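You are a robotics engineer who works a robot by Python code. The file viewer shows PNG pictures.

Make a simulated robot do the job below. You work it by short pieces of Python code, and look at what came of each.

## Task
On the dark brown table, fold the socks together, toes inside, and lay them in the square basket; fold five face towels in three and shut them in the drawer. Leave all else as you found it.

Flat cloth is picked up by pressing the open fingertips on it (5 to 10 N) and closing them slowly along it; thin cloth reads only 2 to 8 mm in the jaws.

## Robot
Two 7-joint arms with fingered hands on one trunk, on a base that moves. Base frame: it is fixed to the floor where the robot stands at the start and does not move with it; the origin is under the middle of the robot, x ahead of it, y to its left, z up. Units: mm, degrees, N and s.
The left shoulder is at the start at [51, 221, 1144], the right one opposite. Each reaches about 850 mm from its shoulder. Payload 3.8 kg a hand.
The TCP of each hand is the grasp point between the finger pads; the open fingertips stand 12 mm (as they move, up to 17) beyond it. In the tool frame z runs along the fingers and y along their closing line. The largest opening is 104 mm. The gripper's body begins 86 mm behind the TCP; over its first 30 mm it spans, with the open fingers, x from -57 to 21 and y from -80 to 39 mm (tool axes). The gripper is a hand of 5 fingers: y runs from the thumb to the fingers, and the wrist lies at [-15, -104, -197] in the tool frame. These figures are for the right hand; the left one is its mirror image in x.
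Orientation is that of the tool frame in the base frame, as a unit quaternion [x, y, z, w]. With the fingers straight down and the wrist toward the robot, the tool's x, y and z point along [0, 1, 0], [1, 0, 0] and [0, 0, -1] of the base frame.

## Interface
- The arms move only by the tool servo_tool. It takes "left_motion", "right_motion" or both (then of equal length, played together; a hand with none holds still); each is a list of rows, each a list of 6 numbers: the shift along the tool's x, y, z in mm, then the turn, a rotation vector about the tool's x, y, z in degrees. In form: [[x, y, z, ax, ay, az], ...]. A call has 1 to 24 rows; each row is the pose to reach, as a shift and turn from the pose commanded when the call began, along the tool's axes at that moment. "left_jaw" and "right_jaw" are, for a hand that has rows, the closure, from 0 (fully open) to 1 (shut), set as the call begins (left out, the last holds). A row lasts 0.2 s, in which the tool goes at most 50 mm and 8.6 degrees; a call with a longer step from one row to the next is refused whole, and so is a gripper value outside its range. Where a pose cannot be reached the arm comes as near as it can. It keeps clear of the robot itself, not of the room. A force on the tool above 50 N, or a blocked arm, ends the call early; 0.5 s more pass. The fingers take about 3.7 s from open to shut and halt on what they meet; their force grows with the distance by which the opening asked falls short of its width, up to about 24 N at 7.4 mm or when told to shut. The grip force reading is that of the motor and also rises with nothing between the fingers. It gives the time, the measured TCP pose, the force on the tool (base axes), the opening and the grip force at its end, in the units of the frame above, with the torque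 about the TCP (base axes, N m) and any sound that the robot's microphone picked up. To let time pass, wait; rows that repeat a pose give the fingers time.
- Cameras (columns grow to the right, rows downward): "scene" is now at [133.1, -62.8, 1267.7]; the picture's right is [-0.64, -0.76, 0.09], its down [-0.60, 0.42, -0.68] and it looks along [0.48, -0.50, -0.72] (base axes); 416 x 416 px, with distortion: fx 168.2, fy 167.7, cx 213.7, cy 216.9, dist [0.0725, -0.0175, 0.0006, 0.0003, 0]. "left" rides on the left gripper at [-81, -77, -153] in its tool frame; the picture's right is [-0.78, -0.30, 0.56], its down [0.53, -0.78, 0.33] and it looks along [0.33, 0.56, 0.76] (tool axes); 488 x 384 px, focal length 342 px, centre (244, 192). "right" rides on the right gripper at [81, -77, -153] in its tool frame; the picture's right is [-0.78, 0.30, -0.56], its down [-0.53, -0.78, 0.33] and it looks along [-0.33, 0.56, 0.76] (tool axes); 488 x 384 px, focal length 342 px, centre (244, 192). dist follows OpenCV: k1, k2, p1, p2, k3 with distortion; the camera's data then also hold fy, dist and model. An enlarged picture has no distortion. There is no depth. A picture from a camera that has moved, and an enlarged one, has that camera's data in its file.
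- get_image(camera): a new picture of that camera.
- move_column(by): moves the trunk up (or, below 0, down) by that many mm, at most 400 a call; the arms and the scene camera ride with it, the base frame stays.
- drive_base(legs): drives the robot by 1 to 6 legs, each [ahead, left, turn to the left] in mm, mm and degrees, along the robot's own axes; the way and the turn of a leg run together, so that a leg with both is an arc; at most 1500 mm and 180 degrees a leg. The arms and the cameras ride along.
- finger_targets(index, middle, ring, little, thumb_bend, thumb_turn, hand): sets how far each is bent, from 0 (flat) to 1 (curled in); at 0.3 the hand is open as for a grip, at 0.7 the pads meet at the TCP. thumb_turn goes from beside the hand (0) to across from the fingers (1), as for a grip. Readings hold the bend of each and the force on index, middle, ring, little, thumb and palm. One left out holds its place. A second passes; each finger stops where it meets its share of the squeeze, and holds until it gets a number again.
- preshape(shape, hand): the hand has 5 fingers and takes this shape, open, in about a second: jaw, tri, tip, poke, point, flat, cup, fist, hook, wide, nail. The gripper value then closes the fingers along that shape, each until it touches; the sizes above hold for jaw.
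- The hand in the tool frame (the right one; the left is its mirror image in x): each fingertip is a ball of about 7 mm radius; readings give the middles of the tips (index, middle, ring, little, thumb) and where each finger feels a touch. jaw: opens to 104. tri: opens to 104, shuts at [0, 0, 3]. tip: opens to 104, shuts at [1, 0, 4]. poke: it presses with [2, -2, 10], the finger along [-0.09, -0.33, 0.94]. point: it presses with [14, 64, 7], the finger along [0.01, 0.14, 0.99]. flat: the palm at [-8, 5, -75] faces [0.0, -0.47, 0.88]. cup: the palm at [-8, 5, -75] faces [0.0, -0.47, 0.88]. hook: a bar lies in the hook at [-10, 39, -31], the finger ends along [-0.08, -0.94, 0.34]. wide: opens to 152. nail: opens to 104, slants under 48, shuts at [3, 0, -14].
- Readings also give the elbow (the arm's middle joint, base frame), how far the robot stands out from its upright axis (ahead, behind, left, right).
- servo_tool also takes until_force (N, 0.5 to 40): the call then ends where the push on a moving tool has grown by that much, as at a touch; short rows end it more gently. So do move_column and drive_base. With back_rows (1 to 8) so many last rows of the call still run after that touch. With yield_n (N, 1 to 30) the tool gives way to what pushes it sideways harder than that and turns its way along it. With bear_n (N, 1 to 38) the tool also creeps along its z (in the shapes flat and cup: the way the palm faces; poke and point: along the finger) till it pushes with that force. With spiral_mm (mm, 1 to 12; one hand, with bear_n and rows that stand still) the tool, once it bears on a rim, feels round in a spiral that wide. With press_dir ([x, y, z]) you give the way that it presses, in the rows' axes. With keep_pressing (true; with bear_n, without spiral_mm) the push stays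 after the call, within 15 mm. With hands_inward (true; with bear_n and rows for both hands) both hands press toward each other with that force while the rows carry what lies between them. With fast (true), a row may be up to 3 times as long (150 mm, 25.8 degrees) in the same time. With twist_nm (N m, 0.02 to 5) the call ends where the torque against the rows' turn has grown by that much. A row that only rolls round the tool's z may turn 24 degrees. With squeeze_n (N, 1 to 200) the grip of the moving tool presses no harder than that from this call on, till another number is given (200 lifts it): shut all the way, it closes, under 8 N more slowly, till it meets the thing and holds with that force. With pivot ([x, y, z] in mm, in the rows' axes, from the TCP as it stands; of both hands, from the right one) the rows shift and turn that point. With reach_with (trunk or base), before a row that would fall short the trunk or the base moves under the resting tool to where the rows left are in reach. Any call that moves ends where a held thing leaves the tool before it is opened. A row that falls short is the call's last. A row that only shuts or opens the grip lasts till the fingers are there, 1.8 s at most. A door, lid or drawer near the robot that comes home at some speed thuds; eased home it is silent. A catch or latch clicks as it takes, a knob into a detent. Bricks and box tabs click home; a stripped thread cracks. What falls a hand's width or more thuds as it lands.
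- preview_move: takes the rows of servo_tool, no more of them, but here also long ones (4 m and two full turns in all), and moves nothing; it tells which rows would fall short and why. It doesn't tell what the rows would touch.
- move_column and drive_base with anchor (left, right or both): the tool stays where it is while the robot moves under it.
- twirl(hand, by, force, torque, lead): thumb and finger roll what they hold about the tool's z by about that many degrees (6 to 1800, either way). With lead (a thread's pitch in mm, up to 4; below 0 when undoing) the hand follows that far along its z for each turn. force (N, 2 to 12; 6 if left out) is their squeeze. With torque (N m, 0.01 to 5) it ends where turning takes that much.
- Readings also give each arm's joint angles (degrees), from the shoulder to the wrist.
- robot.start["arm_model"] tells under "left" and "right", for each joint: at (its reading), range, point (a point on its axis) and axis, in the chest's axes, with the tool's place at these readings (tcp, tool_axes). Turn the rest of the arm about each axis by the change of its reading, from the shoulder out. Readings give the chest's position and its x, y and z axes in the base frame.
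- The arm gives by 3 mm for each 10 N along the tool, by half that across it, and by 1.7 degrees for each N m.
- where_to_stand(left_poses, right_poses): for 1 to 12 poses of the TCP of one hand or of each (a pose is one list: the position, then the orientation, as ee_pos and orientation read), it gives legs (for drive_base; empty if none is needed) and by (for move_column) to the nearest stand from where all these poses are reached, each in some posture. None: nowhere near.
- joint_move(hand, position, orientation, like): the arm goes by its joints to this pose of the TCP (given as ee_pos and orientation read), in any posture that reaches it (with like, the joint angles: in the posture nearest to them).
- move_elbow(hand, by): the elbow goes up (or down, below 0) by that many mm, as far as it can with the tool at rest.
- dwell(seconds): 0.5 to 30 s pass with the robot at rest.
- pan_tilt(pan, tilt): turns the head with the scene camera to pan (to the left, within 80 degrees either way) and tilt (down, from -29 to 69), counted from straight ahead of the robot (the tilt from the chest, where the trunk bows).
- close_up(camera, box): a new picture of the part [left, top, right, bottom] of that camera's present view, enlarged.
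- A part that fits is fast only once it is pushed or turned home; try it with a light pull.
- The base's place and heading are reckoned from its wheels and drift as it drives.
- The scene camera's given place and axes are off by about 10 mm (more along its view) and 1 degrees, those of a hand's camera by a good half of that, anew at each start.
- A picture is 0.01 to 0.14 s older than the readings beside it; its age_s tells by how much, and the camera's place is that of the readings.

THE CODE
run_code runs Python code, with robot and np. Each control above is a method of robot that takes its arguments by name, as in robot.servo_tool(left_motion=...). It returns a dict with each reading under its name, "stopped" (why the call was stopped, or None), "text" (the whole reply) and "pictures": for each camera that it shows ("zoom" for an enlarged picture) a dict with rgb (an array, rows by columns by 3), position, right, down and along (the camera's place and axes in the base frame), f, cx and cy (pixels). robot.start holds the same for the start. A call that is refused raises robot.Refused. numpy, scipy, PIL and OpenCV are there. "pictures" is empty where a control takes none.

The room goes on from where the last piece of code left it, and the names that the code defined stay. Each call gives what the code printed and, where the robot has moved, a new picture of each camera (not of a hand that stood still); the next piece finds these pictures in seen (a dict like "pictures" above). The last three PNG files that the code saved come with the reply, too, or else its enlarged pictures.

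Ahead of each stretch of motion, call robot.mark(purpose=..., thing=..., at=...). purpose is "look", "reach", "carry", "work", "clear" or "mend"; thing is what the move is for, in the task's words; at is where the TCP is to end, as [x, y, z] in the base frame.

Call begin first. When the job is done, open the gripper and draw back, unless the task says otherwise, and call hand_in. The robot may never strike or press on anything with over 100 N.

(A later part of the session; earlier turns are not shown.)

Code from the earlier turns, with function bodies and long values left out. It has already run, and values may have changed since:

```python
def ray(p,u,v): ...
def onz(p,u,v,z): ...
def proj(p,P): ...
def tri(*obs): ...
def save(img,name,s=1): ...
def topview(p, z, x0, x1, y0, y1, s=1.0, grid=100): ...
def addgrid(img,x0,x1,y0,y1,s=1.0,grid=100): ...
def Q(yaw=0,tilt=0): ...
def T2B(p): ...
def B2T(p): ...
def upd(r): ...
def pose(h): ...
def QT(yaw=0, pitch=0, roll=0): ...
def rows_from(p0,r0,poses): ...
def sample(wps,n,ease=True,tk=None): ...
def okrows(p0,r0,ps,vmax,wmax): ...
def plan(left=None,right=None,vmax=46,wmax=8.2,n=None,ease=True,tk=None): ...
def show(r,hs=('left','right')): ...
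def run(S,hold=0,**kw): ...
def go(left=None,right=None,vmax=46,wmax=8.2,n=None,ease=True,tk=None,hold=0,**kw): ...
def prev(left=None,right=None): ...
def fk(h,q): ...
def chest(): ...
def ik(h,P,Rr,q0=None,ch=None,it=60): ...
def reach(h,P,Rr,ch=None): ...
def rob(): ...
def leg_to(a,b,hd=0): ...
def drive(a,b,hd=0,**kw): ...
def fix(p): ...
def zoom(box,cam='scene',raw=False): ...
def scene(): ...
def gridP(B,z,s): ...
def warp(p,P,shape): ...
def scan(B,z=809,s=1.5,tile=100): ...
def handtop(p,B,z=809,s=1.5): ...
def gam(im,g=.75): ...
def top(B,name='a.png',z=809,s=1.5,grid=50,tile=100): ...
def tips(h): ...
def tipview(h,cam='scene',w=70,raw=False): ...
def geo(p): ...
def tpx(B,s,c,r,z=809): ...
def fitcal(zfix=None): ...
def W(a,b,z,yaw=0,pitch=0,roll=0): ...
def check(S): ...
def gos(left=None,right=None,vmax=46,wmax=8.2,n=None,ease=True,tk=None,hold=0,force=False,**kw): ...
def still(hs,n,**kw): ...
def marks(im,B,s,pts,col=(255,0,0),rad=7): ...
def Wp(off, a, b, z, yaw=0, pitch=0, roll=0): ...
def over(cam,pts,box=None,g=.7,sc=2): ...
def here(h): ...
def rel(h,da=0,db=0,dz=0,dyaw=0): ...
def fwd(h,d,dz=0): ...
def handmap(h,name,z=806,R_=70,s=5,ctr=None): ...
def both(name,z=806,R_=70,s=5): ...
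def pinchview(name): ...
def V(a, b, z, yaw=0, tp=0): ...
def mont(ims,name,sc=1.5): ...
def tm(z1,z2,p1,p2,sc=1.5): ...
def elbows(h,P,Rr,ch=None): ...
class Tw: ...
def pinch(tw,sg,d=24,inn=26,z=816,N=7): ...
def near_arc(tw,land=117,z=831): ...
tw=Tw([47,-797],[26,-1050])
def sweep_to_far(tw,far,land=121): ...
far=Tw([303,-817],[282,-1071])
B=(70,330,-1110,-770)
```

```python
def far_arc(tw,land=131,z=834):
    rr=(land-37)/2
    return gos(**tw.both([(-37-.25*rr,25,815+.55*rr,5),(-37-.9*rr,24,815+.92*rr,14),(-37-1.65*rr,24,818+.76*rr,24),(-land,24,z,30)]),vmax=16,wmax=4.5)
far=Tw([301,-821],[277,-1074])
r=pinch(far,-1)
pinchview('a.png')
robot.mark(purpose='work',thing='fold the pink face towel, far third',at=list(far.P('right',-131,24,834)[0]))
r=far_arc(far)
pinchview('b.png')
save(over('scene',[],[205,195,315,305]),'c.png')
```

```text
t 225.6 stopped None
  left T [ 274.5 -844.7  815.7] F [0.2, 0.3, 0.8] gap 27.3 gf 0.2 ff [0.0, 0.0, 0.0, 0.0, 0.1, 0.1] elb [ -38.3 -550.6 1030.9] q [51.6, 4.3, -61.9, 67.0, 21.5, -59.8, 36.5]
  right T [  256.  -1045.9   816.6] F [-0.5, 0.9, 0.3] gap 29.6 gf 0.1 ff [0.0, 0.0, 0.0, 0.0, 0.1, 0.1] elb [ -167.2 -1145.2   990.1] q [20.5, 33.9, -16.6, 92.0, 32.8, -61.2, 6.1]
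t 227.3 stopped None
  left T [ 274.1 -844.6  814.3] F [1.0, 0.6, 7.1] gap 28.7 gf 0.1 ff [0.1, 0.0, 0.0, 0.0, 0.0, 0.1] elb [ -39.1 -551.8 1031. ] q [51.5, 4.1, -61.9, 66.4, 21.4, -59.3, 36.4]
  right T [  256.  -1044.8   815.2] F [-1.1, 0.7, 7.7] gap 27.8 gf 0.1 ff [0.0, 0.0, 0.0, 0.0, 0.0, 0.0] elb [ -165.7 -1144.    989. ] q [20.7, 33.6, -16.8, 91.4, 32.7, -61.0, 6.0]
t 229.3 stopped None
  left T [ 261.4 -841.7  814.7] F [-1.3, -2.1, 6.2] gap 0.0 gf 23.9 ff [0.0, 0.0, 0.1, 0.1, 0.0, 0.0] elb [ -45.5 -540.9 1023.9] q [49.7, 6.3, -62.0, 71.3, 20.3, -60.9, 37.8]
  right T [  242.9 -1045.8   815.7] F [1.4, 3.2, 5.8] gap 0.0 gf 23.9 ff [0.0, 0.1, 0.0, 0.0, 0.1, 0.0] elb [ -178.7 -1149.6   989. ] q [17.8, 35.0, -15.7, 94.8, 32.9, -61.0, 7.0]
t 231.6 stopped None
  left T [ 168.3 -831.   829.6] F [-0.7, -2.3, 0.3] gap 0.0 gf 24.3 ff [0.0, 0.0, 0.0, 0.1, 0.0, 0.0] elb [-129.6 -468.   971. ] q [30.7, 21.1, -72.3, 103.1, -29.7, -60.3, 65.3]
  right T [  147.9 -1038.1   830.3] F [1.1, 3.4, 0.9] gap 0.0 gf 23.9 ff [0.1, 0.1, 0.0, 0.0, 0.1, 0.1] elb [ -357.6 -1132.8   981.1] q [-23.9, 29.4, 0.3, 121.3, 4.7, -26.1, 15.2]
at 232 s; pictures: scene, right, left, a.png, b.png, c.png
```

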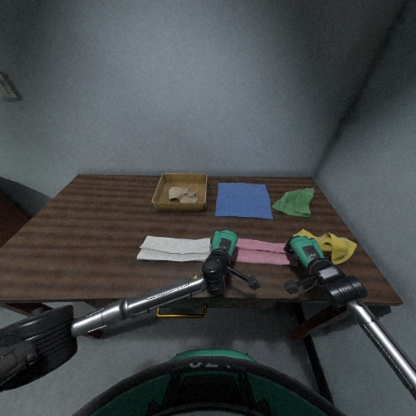

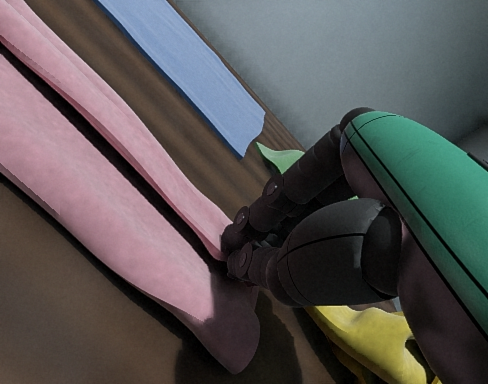

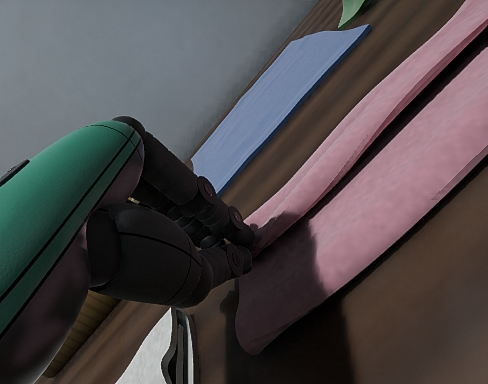

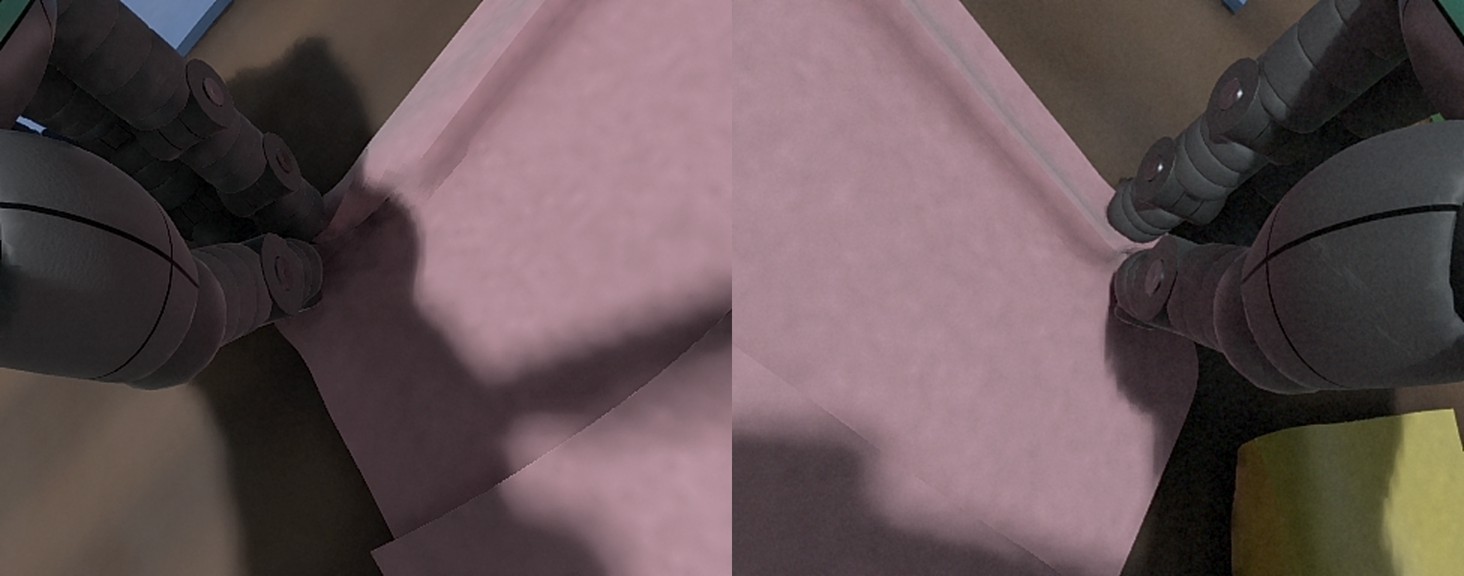

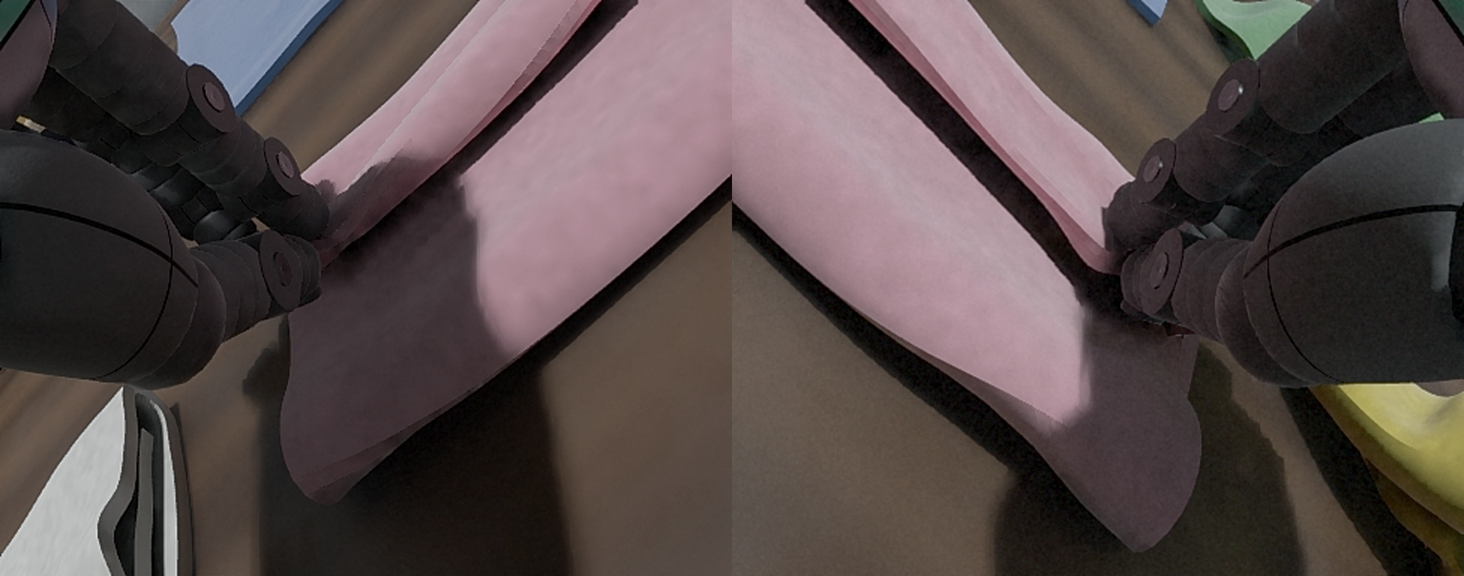

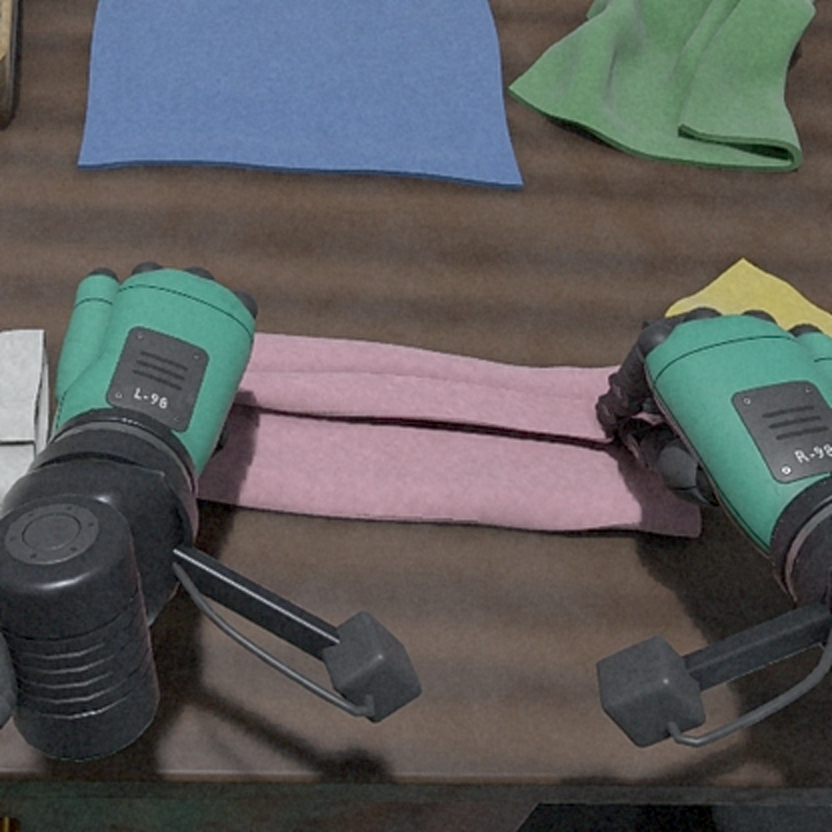

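```python
def far_release(tw,land=131):
    gos(**tw.both([(-land-5,24,836,28)]),n=4,ease=False,left_jaw=.8,right_jaw=.8)
robot.mark(purpose='clear',thing='pink face towel',at=list(T2B([250,-1020,960])))
far_release(far)
r=gos(**far.both([(-172,24,839,24),(-192,22,868,14),(-140,18,905,4),(-70,14,915,0)]),vmax=24,wmax=5,left_jaw=.71,right_jaw=.71)
B=(70,330,-1110,-770);im=top(B,'b.png',z=818,s=2.5,tile=90,grid=50)
save(over('scene',[],[205,195,315,305]),'c.png')
```

```text
t 232.9 stopped None
  left T [ 164.1 -831.3  835.7] F [0.2, 0.2, -0.1] gap 22.3 gf 0.0 ff [0.0, 0.0, 0.0, 0.0, 0.0, 0.1] elb [-128.  -465.8  972. ] q [31.1, 21.6, -71.7, 105.1, -26.3, -61.3, 63.1]
  right T [  144.8 -1038.4   836. ] F [0.4, 0.8, 0.1] gap 21.5 gf 0.1 ff [0.0, 0.0, 0.0, 0.0, 0.0, 0.0] elb [ -358.5 -1134.4   982. ] q [-24.2, 29.8, 0.8, 123.1, 5.2, -28.9, 15.5]
t 236.4 stopped None
  left T [ 229.8 -828.8  915.4] F [0.2, 0.2, -0.2] gap 30.7 gf 0.0 ff [0.1, 0.1, 0.0, 0.1, 0.1, 0.1] elb [ -47.7 -519.9 1022. ] q [48.5, 9.9, -53.6, 91.9, 20.8, -79.5, 35.8]
  right T [  208.7 -1053.1   914.8] F [-0.6, 0.6, -0.1] gap 29.6 gf 0.0 ff [0.0, 0.1, 0.1, 0.0, 0.0, 0.0] elb [ -188.8 -1195.7  1023.3] q [17.2, 46.0, -11.3, 111.5, 41.6, -73.3, 14.6]
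at 236 s; pictures: scene, right, left, b.png, c.png
```

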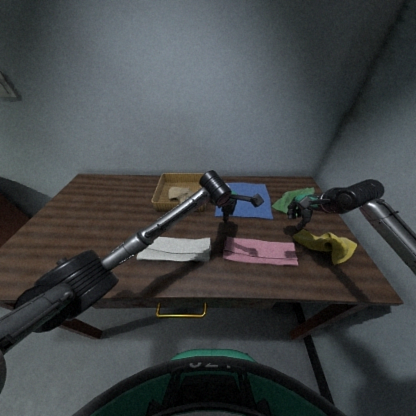

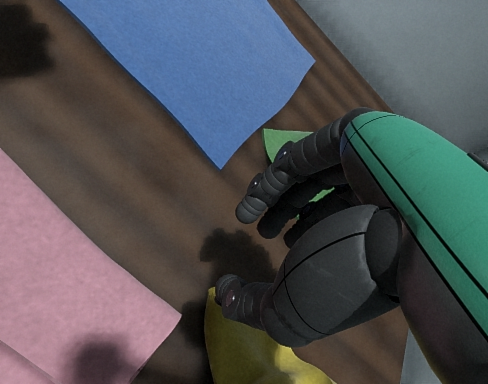

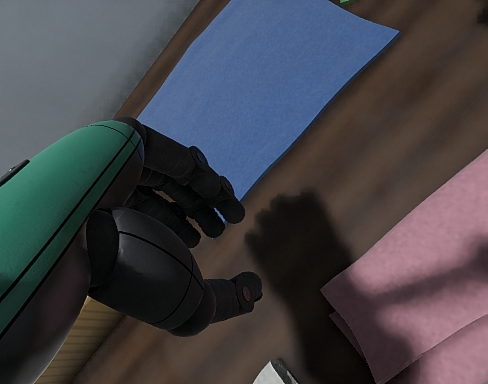

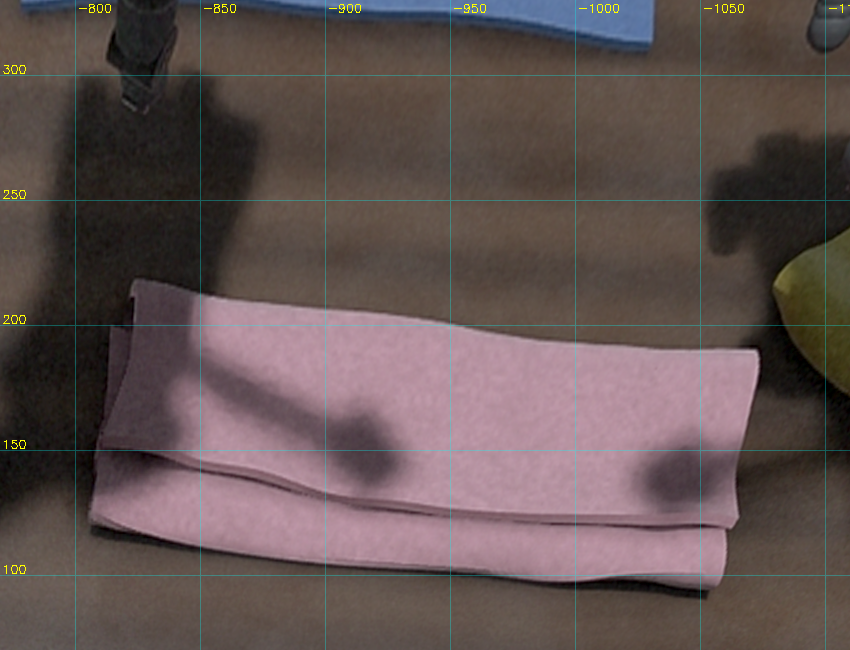

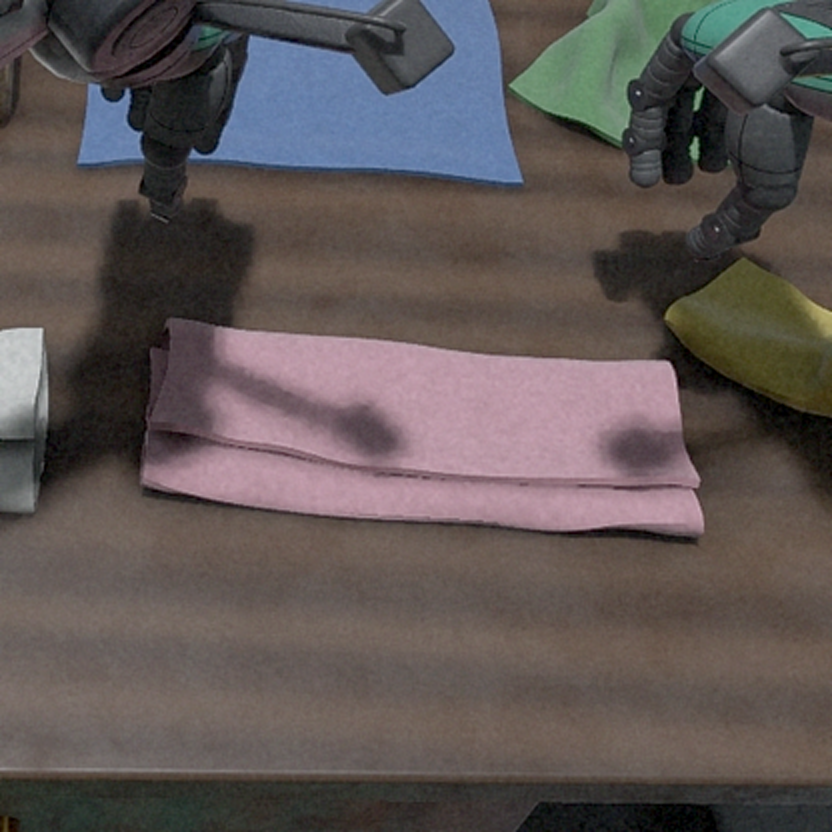

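```python
robot.mark(purpose='reach',thing='blue face towel',at=list(T2B([350,-1015,830])))
r=drive(-248,-768,-10,anchor='both')
r=upd(robot.move_column(by=-90,anchor='both'));show(r);print(B2T(r['chest position']),r['chest axes'])
B=(180,660,-1130,-740);im=top(B,'a.png',z=807,s=2,tile=90,grid=50)
save(addgrid(gam(handtop(robot.get_image(camera='right')['pictures']['right'],B,z=807,s=2)),*B,s=2,grid=50),'b.png')
save(addgrid(gam(handtop(robot.get_image(camera='left')['pictures']['left'],B,z=807,s=2)),*B,s=2,grid=50),'c.png')
```

```text
leg [47.4  6.4 -9.9] now [-246.9 -765.3    0. ] -9.899999999999999
t 238.8 stopped None
  left T [ 230.3 -830.2  914.9] F [0.3, 0.1, 0.4] gap 30.7 gf 0.1 ff [0.1, 0.1, 0.0, 0.0, 0.0, 0.0] elb [  14.2 -492.1 1005. ] q [40.2, 23.2, -50.6, 110.9, 17.9, -86.8, 45.0]
  right T [  208.5 -1055.2   914.1] F [-0.2, 0.7, -0.3] gap 29.6 gf 0.1 ff [0.0, 0.0, 0.1, 0.0, 0.0, 0.0] elb [ -189.8 -1185.6  1011. ] q [22.6, 40.6, -20.1, 113.4, 39.9, -75.3, 12.4]
t 240.9 stopped None
  left T [ 229.4 -830.   916.2] F [0.0, 0.2, 0.2] gap 30.7 gf 0.1 ff [0.1, 0.1, 0.1, 0.0, 0.1, 0.0] elb [  63.  -516.7  928.2] q [51.6, 19.7, -44.9, 120.0, 22.8, -103.4, 44.3]
  right T [  207.7 -1055.3   915.1] F [-0.5, 0.5, -0.1] gap 29.6 gf 0.0 ff [0.0, 0.0, 0.0, 0.0, 0.0, 0.0] elb [ -145.4 -1202.9   936.1] q [34.5, 42.5, -14.5, 123.1, 46.8, -90.0, 16.7]
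[-228.9 -769.2 1129.9] [[0.9171, -0.362, -0.1671], [0.3672, 0.9302, 0.0001], [0.1555, -0.0614, 0.9859]]
at 241 s; pictures: scene, a.png, b.png, c.png
```

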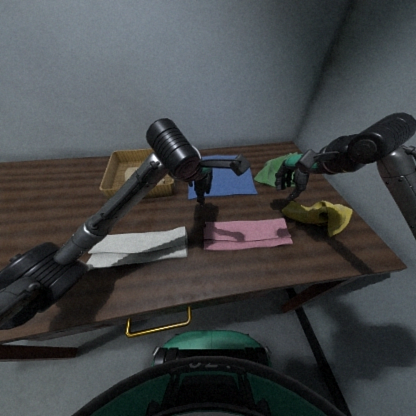

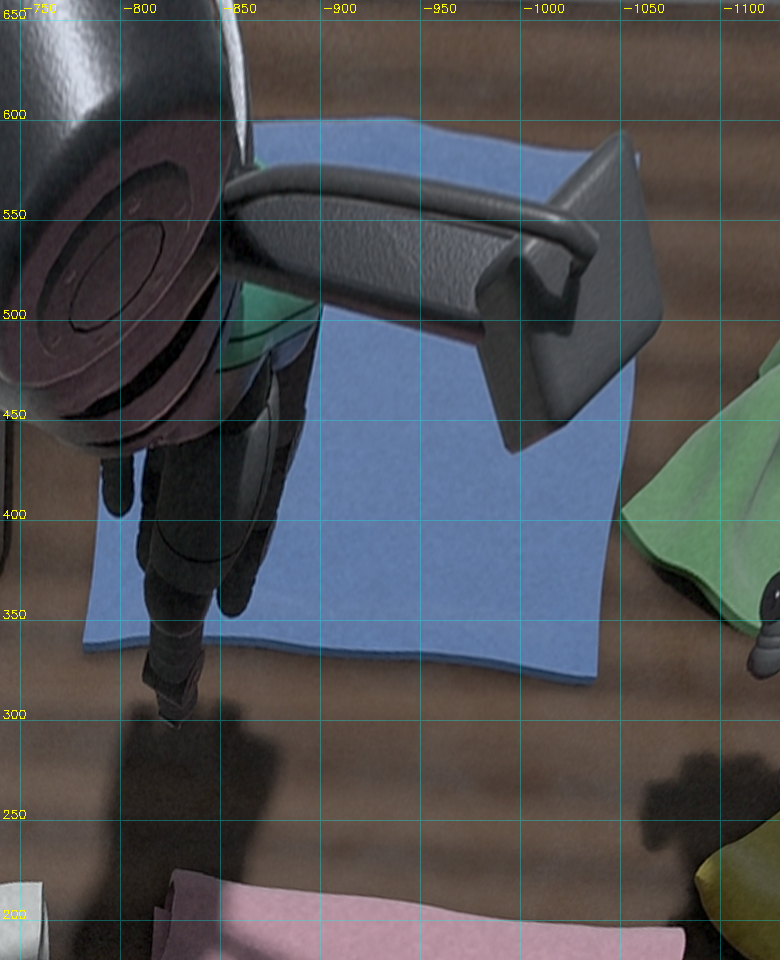

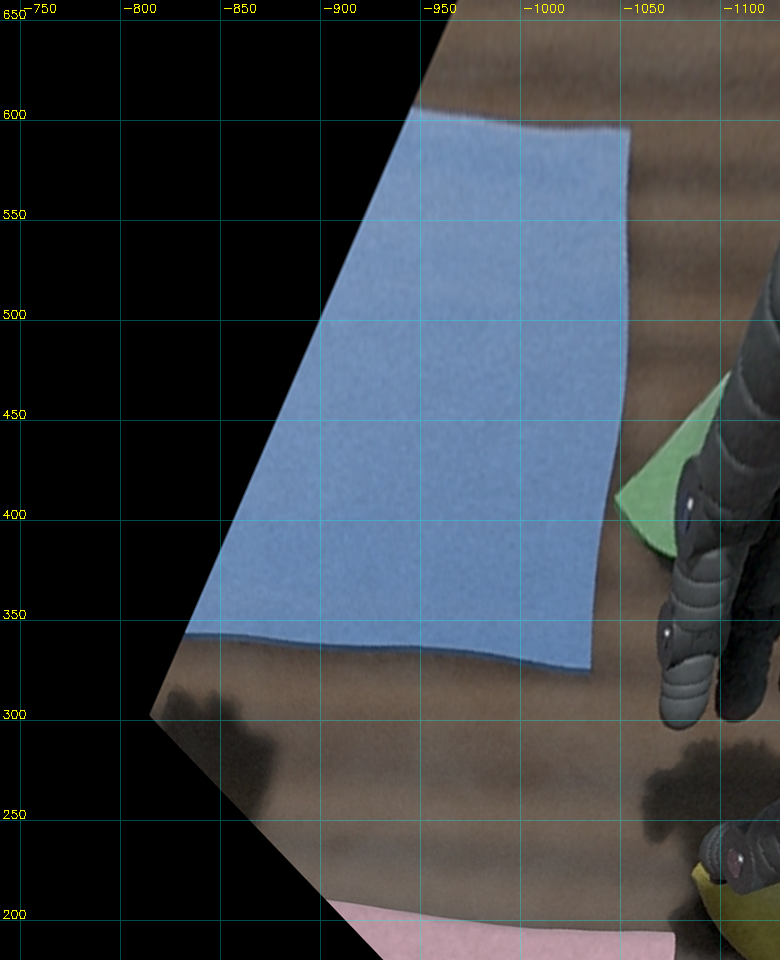

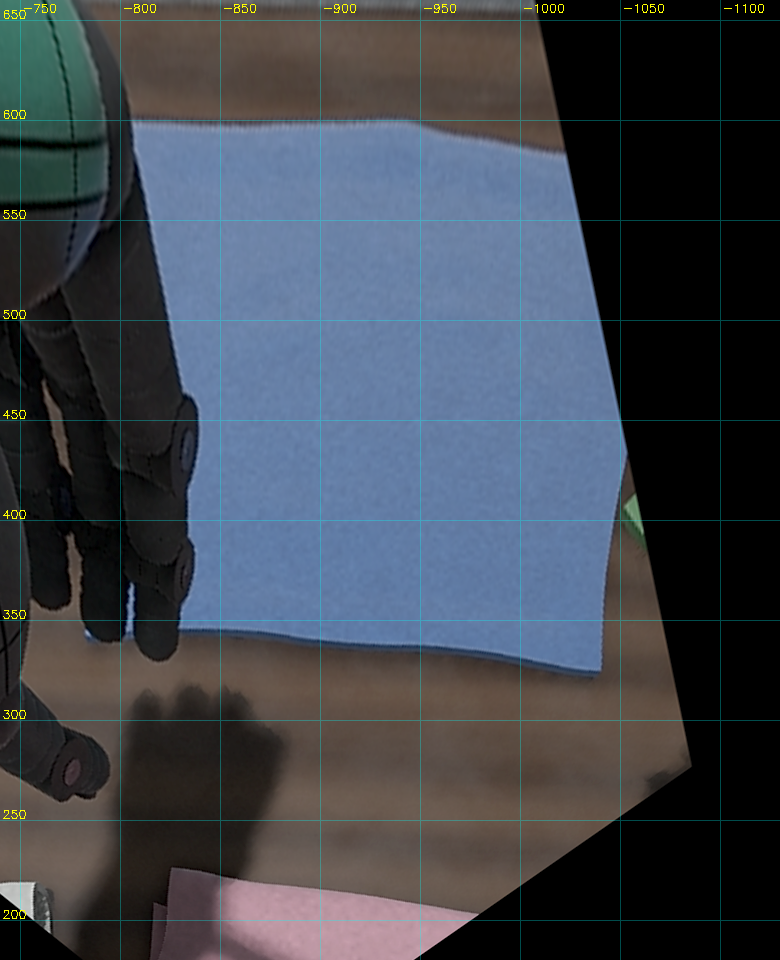

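```python
r=upd(robot.move_elbow(hand='left',by=70));show(r,['left'])
tw=Tw([342,-784],[325,-1036])
r=gos(left=[V(320,-815,885,-18),tw.P('left',24,26,830)],right=[V(305,-1020,885,12),tw.P('right',24,26,830)],vmax=36)
both('a.png',z=807)
```

```text
t 242.0 stopped None
  left T [ 229.7 -830.4  915.2] F [0.2, 0.2, 0.0] gap 30.7 gf 0.1 ff [0.0, 0.0, 0.1, 0.1, 0.0, 0.0] elb [ 101.8 -471.1 1002.1] q [69.1, 31.4, -62.0, 119.8, 37.7, -94.4, 59.8]
t 243.7 stopped None
  left T [ 365.1 -811.   830. ] F [0.0, 0.3, 0.0] gap 30.7 gf 0.1 ff [0.1, 0.0, 0.1, 0.0, 0.0, 0.0] elb [ 100.  -483.4  989.2] q [67.4, 28.8, -63.4, 90.9, 35.3, -72.5, 46.6]
  right T [  350.3 -1011.2   829.8] F [-0.3, 0.7, -0.1] gap 29.6 gf 0.0 ff [0.0, 0.0, 0.1, 0.0, 0.0, 0.0] elb [  -52.5 -1132.1   932.1] q [50.5, 24.2, -31.8, 87.1, 35.4, -74.2, 7.9]
at 244 s; pictures: scene, right, left, a.png
```

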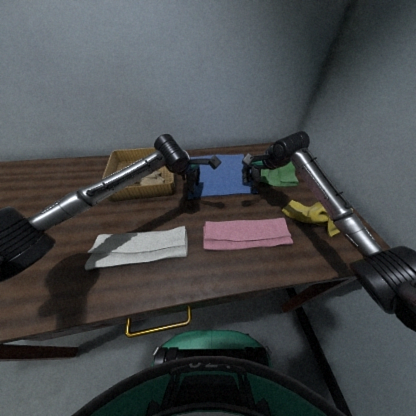

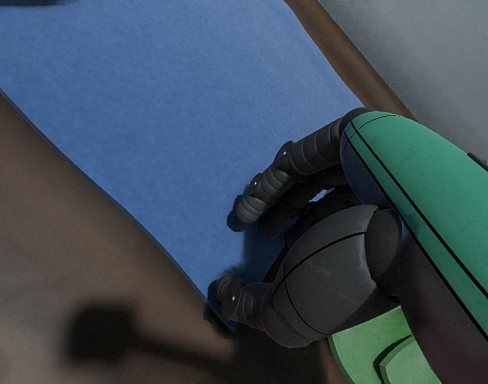

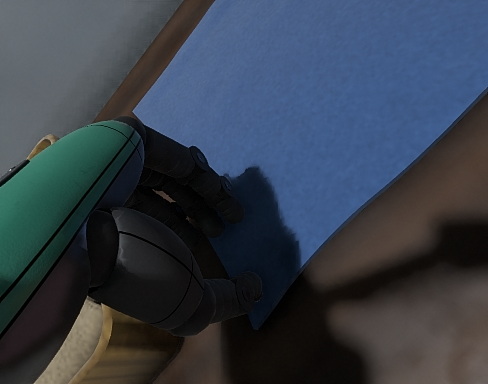

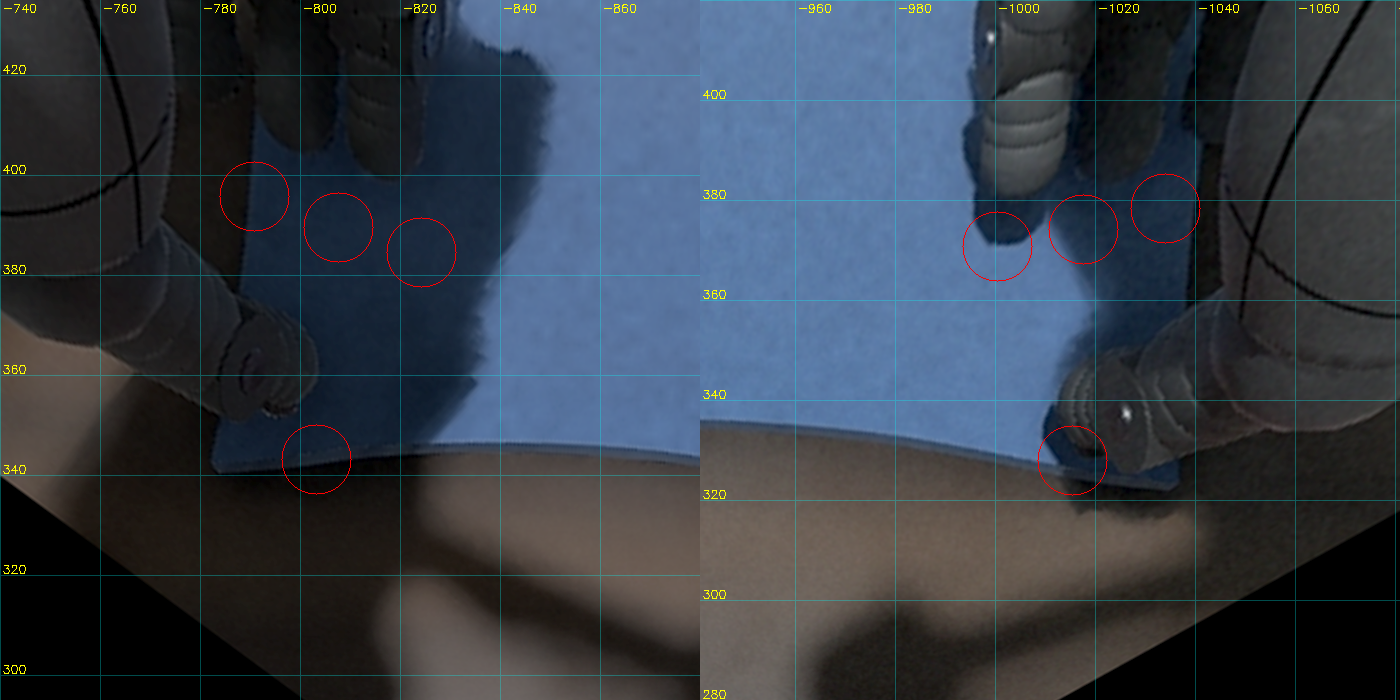

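```python
tw=Tw([345,-784],[325,-1036])
r=pinch(tw,1)
pinchview('a.png')
robot.mark(purpose='work',thing='fold the blue face towel, near third',at=list(T2B([340,-1010,831])))
tw2=Tw([241,-779],[221,-1031])
r=gos(left=[tw.P('left',25,27,823),tw2.P('left',37,26,821)],right=[tw.P('right',25,27,823),tw2.P('right',37,26,821)],vmax=20)
save(over('scene',[],[165,140,305,280]),'b.png')
r=near_arc(tw2)
save(over('scene',[],[165,140,305,280]),'c.png')
```

```text
t 244.6 stopped None
  left T [ 366.3 -812.8  816.1] F [0.3, 0.3, 0.3] gap 30.7 gf 0.0 ff [0.0, 0.1, 0.1, 0.0, 0.0, 0.0] elb [  98.6 -486.   984.9] q [66.6, 28.2, -63.8, 89.2, 35.3, -70.8, 45.6]
  right T [  351.8 -1011.2   816.5] F [-0.2, 0.4, 0.6] gap 29.6 gf 0.2 ff [0.0, 0.0, 0.1, 0.1, 0.1, 0.0] elb [  -55.3 -1129.7   926.7] q [49.3, 23.9, -31.8, 86.1, 34.7, -72.3, 8.3]
t 246.3 stopped None
  left T [ 366.7 -812.6  813.9] F [0.8, 0.9, 7.4] gap 27.8 gf 0.1 ff [0.2, 0.0, 0.0, 0.0, 0.0, 0.1] elb [  97.8 -487.4  984.1] q [66.3, 28.0, -63.8, 88.8, 34.7, -70.1, 45.7]
  right T [  351.9 -1011.5   815.1] F [-0.2, -0.2, 8.2] gap 28.4 gf 0.1 ff [0.2, 0.1, 0.0, 0.0, 0.1, 0.1] elb [  -56.3 -1129.9   927. ] q [49.1, 23.9, -31.8, 85.8, 34.5, -71.6, 8.1]
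t 248.4 stopped None
  left T [ 377.8 -817.4  814.1] F [-0.7, 0.9, 6.7] gap 0.0 gf 23.8 ff [0.0, 0.1, 0.0, 0.0, 0.0, 0.1] elb [ 101.6 -496.6  986. ] q [67.2, 26.2, -63.6, 85.2, 35.3, -69.2, 44.1]
  right T [  363.6 -1008.3   815.2] F [-1.8, 1.0, 5.8] gap 0.0 gf 23.8 ff [0.0, 0.0, 0.0, 0.0, 0.0, 0.0] elb [  -45.1 -1122.5   931.3] q [51.3, 22.1, -32.4, 82.1, 34.4, -71.0, 7.3]
t 250.5 stopped None
  left T [ 276.9 -807.3  817.1] F [0.1, -1.1, 0.4] gap 0.0 gf 24.2 ff [0.0, 0.1, 0.0, 0.0, 0.0, 0.1] elb [  76.2 -449.8  971. ] q [60.5, 35.3, -64.9, 110.3, 30.2, -78.8, 55.8]
  right T [  260.8 -1009.3   817.4] F [0.3, 2.5, -0.2] gap 0.0 gf 24.3 ff [0.1, 0.0, 0.0, 0.0, 0.0, 0.0] elb [ -124.6 -1165.1   907.2] q [35.3, 33.7, -28.1, 109.7, 34.2, -77.5, 15.6]
t 253.1 stopped None
  left T [ 355.1 -812.1  830.9] F [-0.6, -1.6, -0.1] gap 0.0 gf 24.0 ff [0.0, 0.1, 0.0, 0.0, 0.0, 0.0] elb [ 127.4 -583.2 1033. ] q [78.7, 9.5, -56.4, 46.9, 62.0, -90.5, 23.2]
  right T [  340.1 -1015.5   830.9] F [-0.4, 2.1, -0.2] gap 0.0 gf 23.8 ff [0.1, 0.0, 0.0, 0.0, 0.1, 0.1] elb [   45.  -1060.2  1037.2] q [78.2, 6.9, -36.0, 34.0, 44.7, -94.8, -3.6]
at 253 s; pictures: scene, right, left, a.png, b.png, c.png
```

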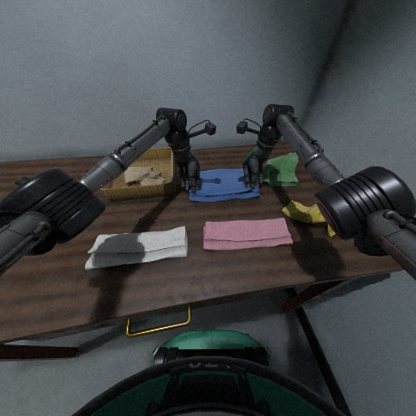

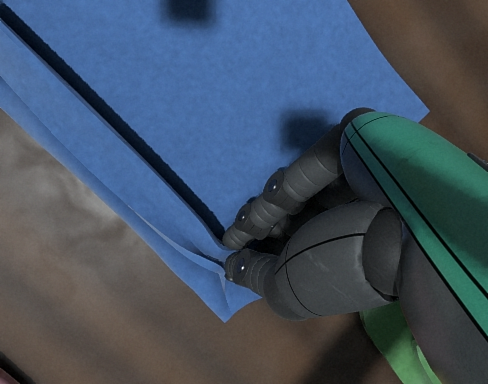

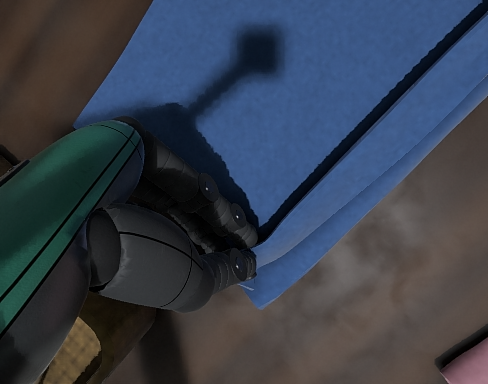

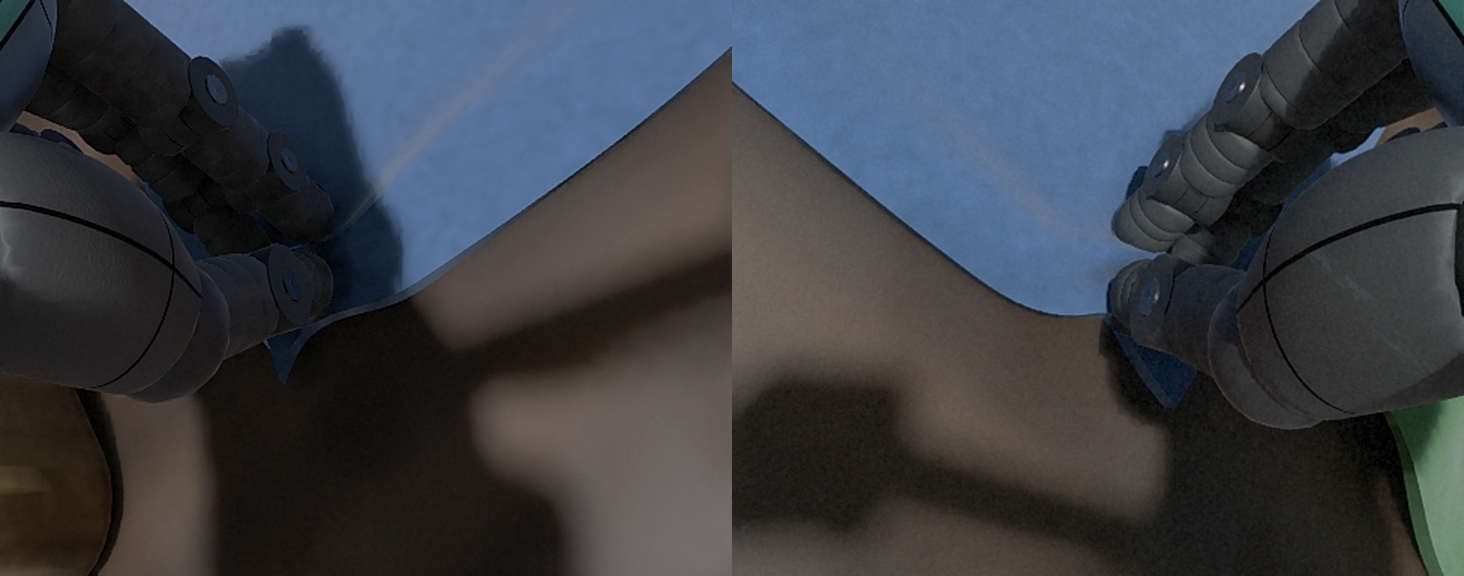

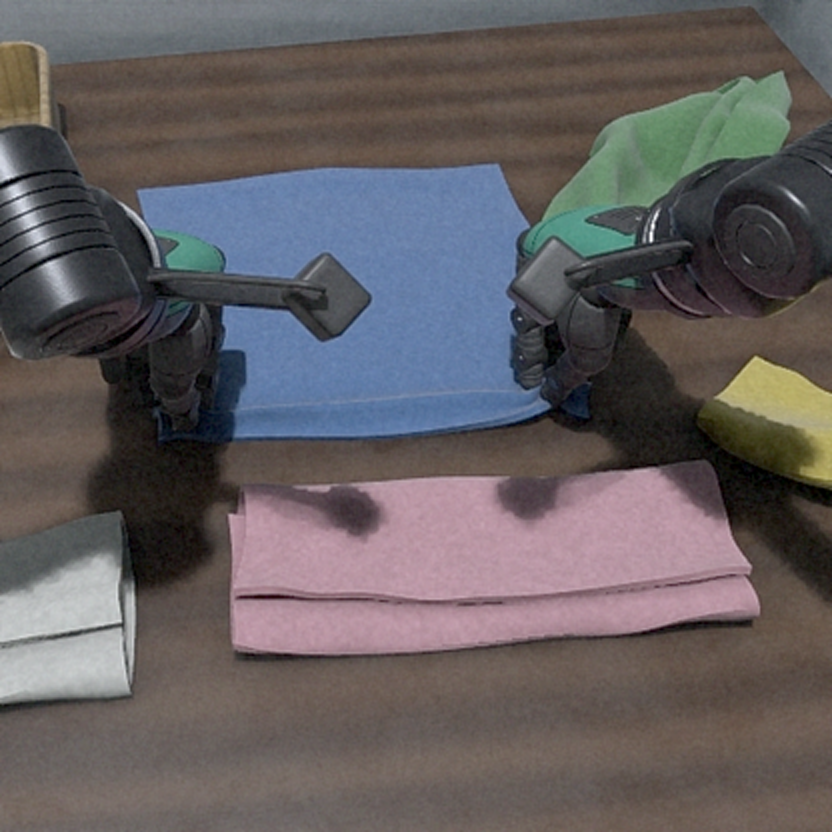

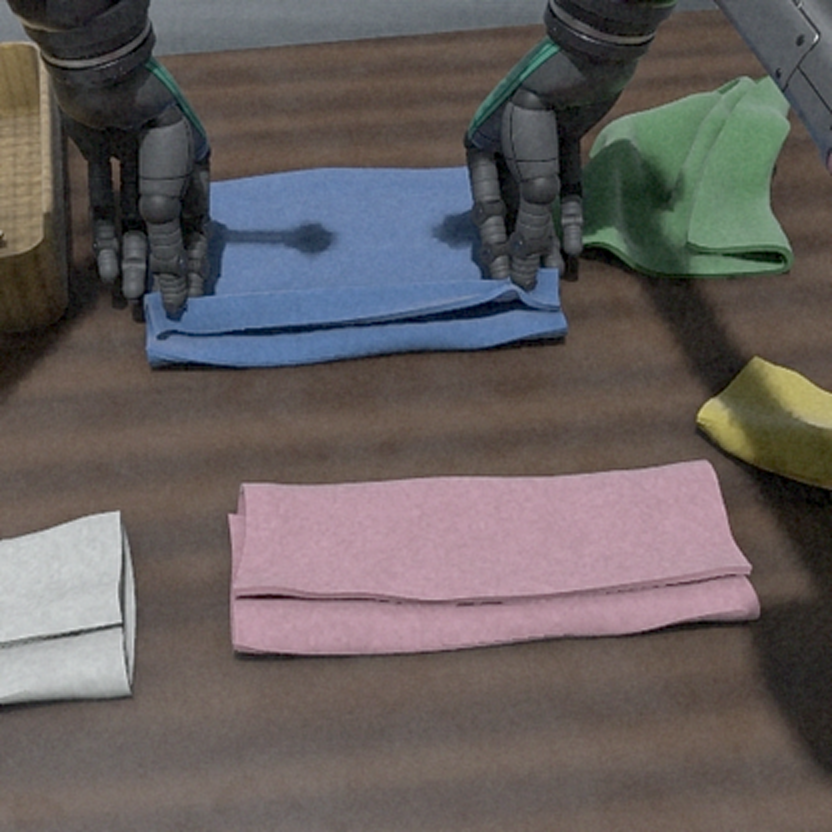

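```python
r=gos(**tw2.both([(121,24,831,-35)]),n=4,ease=False,left_jaw=.8,right_jaw=.8)
save(over('scene',[],[175,145,285,255]),'c.png')
far=Tw([497,-799],[477,-1051])
robot.mark(purpose='reach',thing='far corners of the blue face towel',at=list(far.P('right',-24,26,816)[0]))
w={h:[tw2.P(h,160,25,834,-23),tw2.P(h,196,26,852,-10),far.P(h,-24,26,835,0)] for h in('left','right')}
r=gos(**w,vmax=18,wmax=5,left_jaw=.72,right_jaw=.72)
both('a.png',z=807)
B=(270,540,-1100,-750);im=top(B,'b.png',z=811,s=2.5,tile=80,grid=50)
```

```text
t 254.4 stopped None
  left T [ 360.2 -811.7  830.6] F [0.3, 0.3, 0.0] gap 22.0 gf 0.0 ff [0.1, 0.1, 0.0, 0.0, 0.0, 0.0] elb [ 127.8 -584.1 1033. ] q [78.8, 9.4, -56.7, 46.8, 61.2, -89.7, 23.2]
  right T [  343.5 -1017.1   830.7] F [-0.8, 0.3, -0.4] gap 21.2 gf 7.4 ff [0.0, 0.0, 0.0, 0.0, 0.1, 0.1] elb [   44.2 -1061.5  1037. ] q [78.1, 7.2, -35.8, 34.3, 44.7, -94.0, -3.8]
t 257.4 stopped None
  left T [ 470.9 -824.3  834.9] F [0.3, 0.1, 0.1] gap 29.3 gf 0.1 ff [0.0, 0.0, 0.1, 0.0, 0.0, 0.0] elb [ 125.7 -564.2 1025. ] q [77.5, 13.5, -62.4, 54.2, 43.1, -60.9, 28.4]
  right T [  454.8 -1023.6   835.5] F [-0.4, 0.5, -0.1] gap 28.4 gf 0.0 ff [0.0, 0.1, 0.0, 0.1, 0.1, 0.0] elb [   26.9 -1076.2  1003.2] q [70.6, 10.6, -34.2, 46.9, 37.7, -62.4, -4.7]
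at 257 s; pictures: scene, right, left, c.png, a.png, b.png
```

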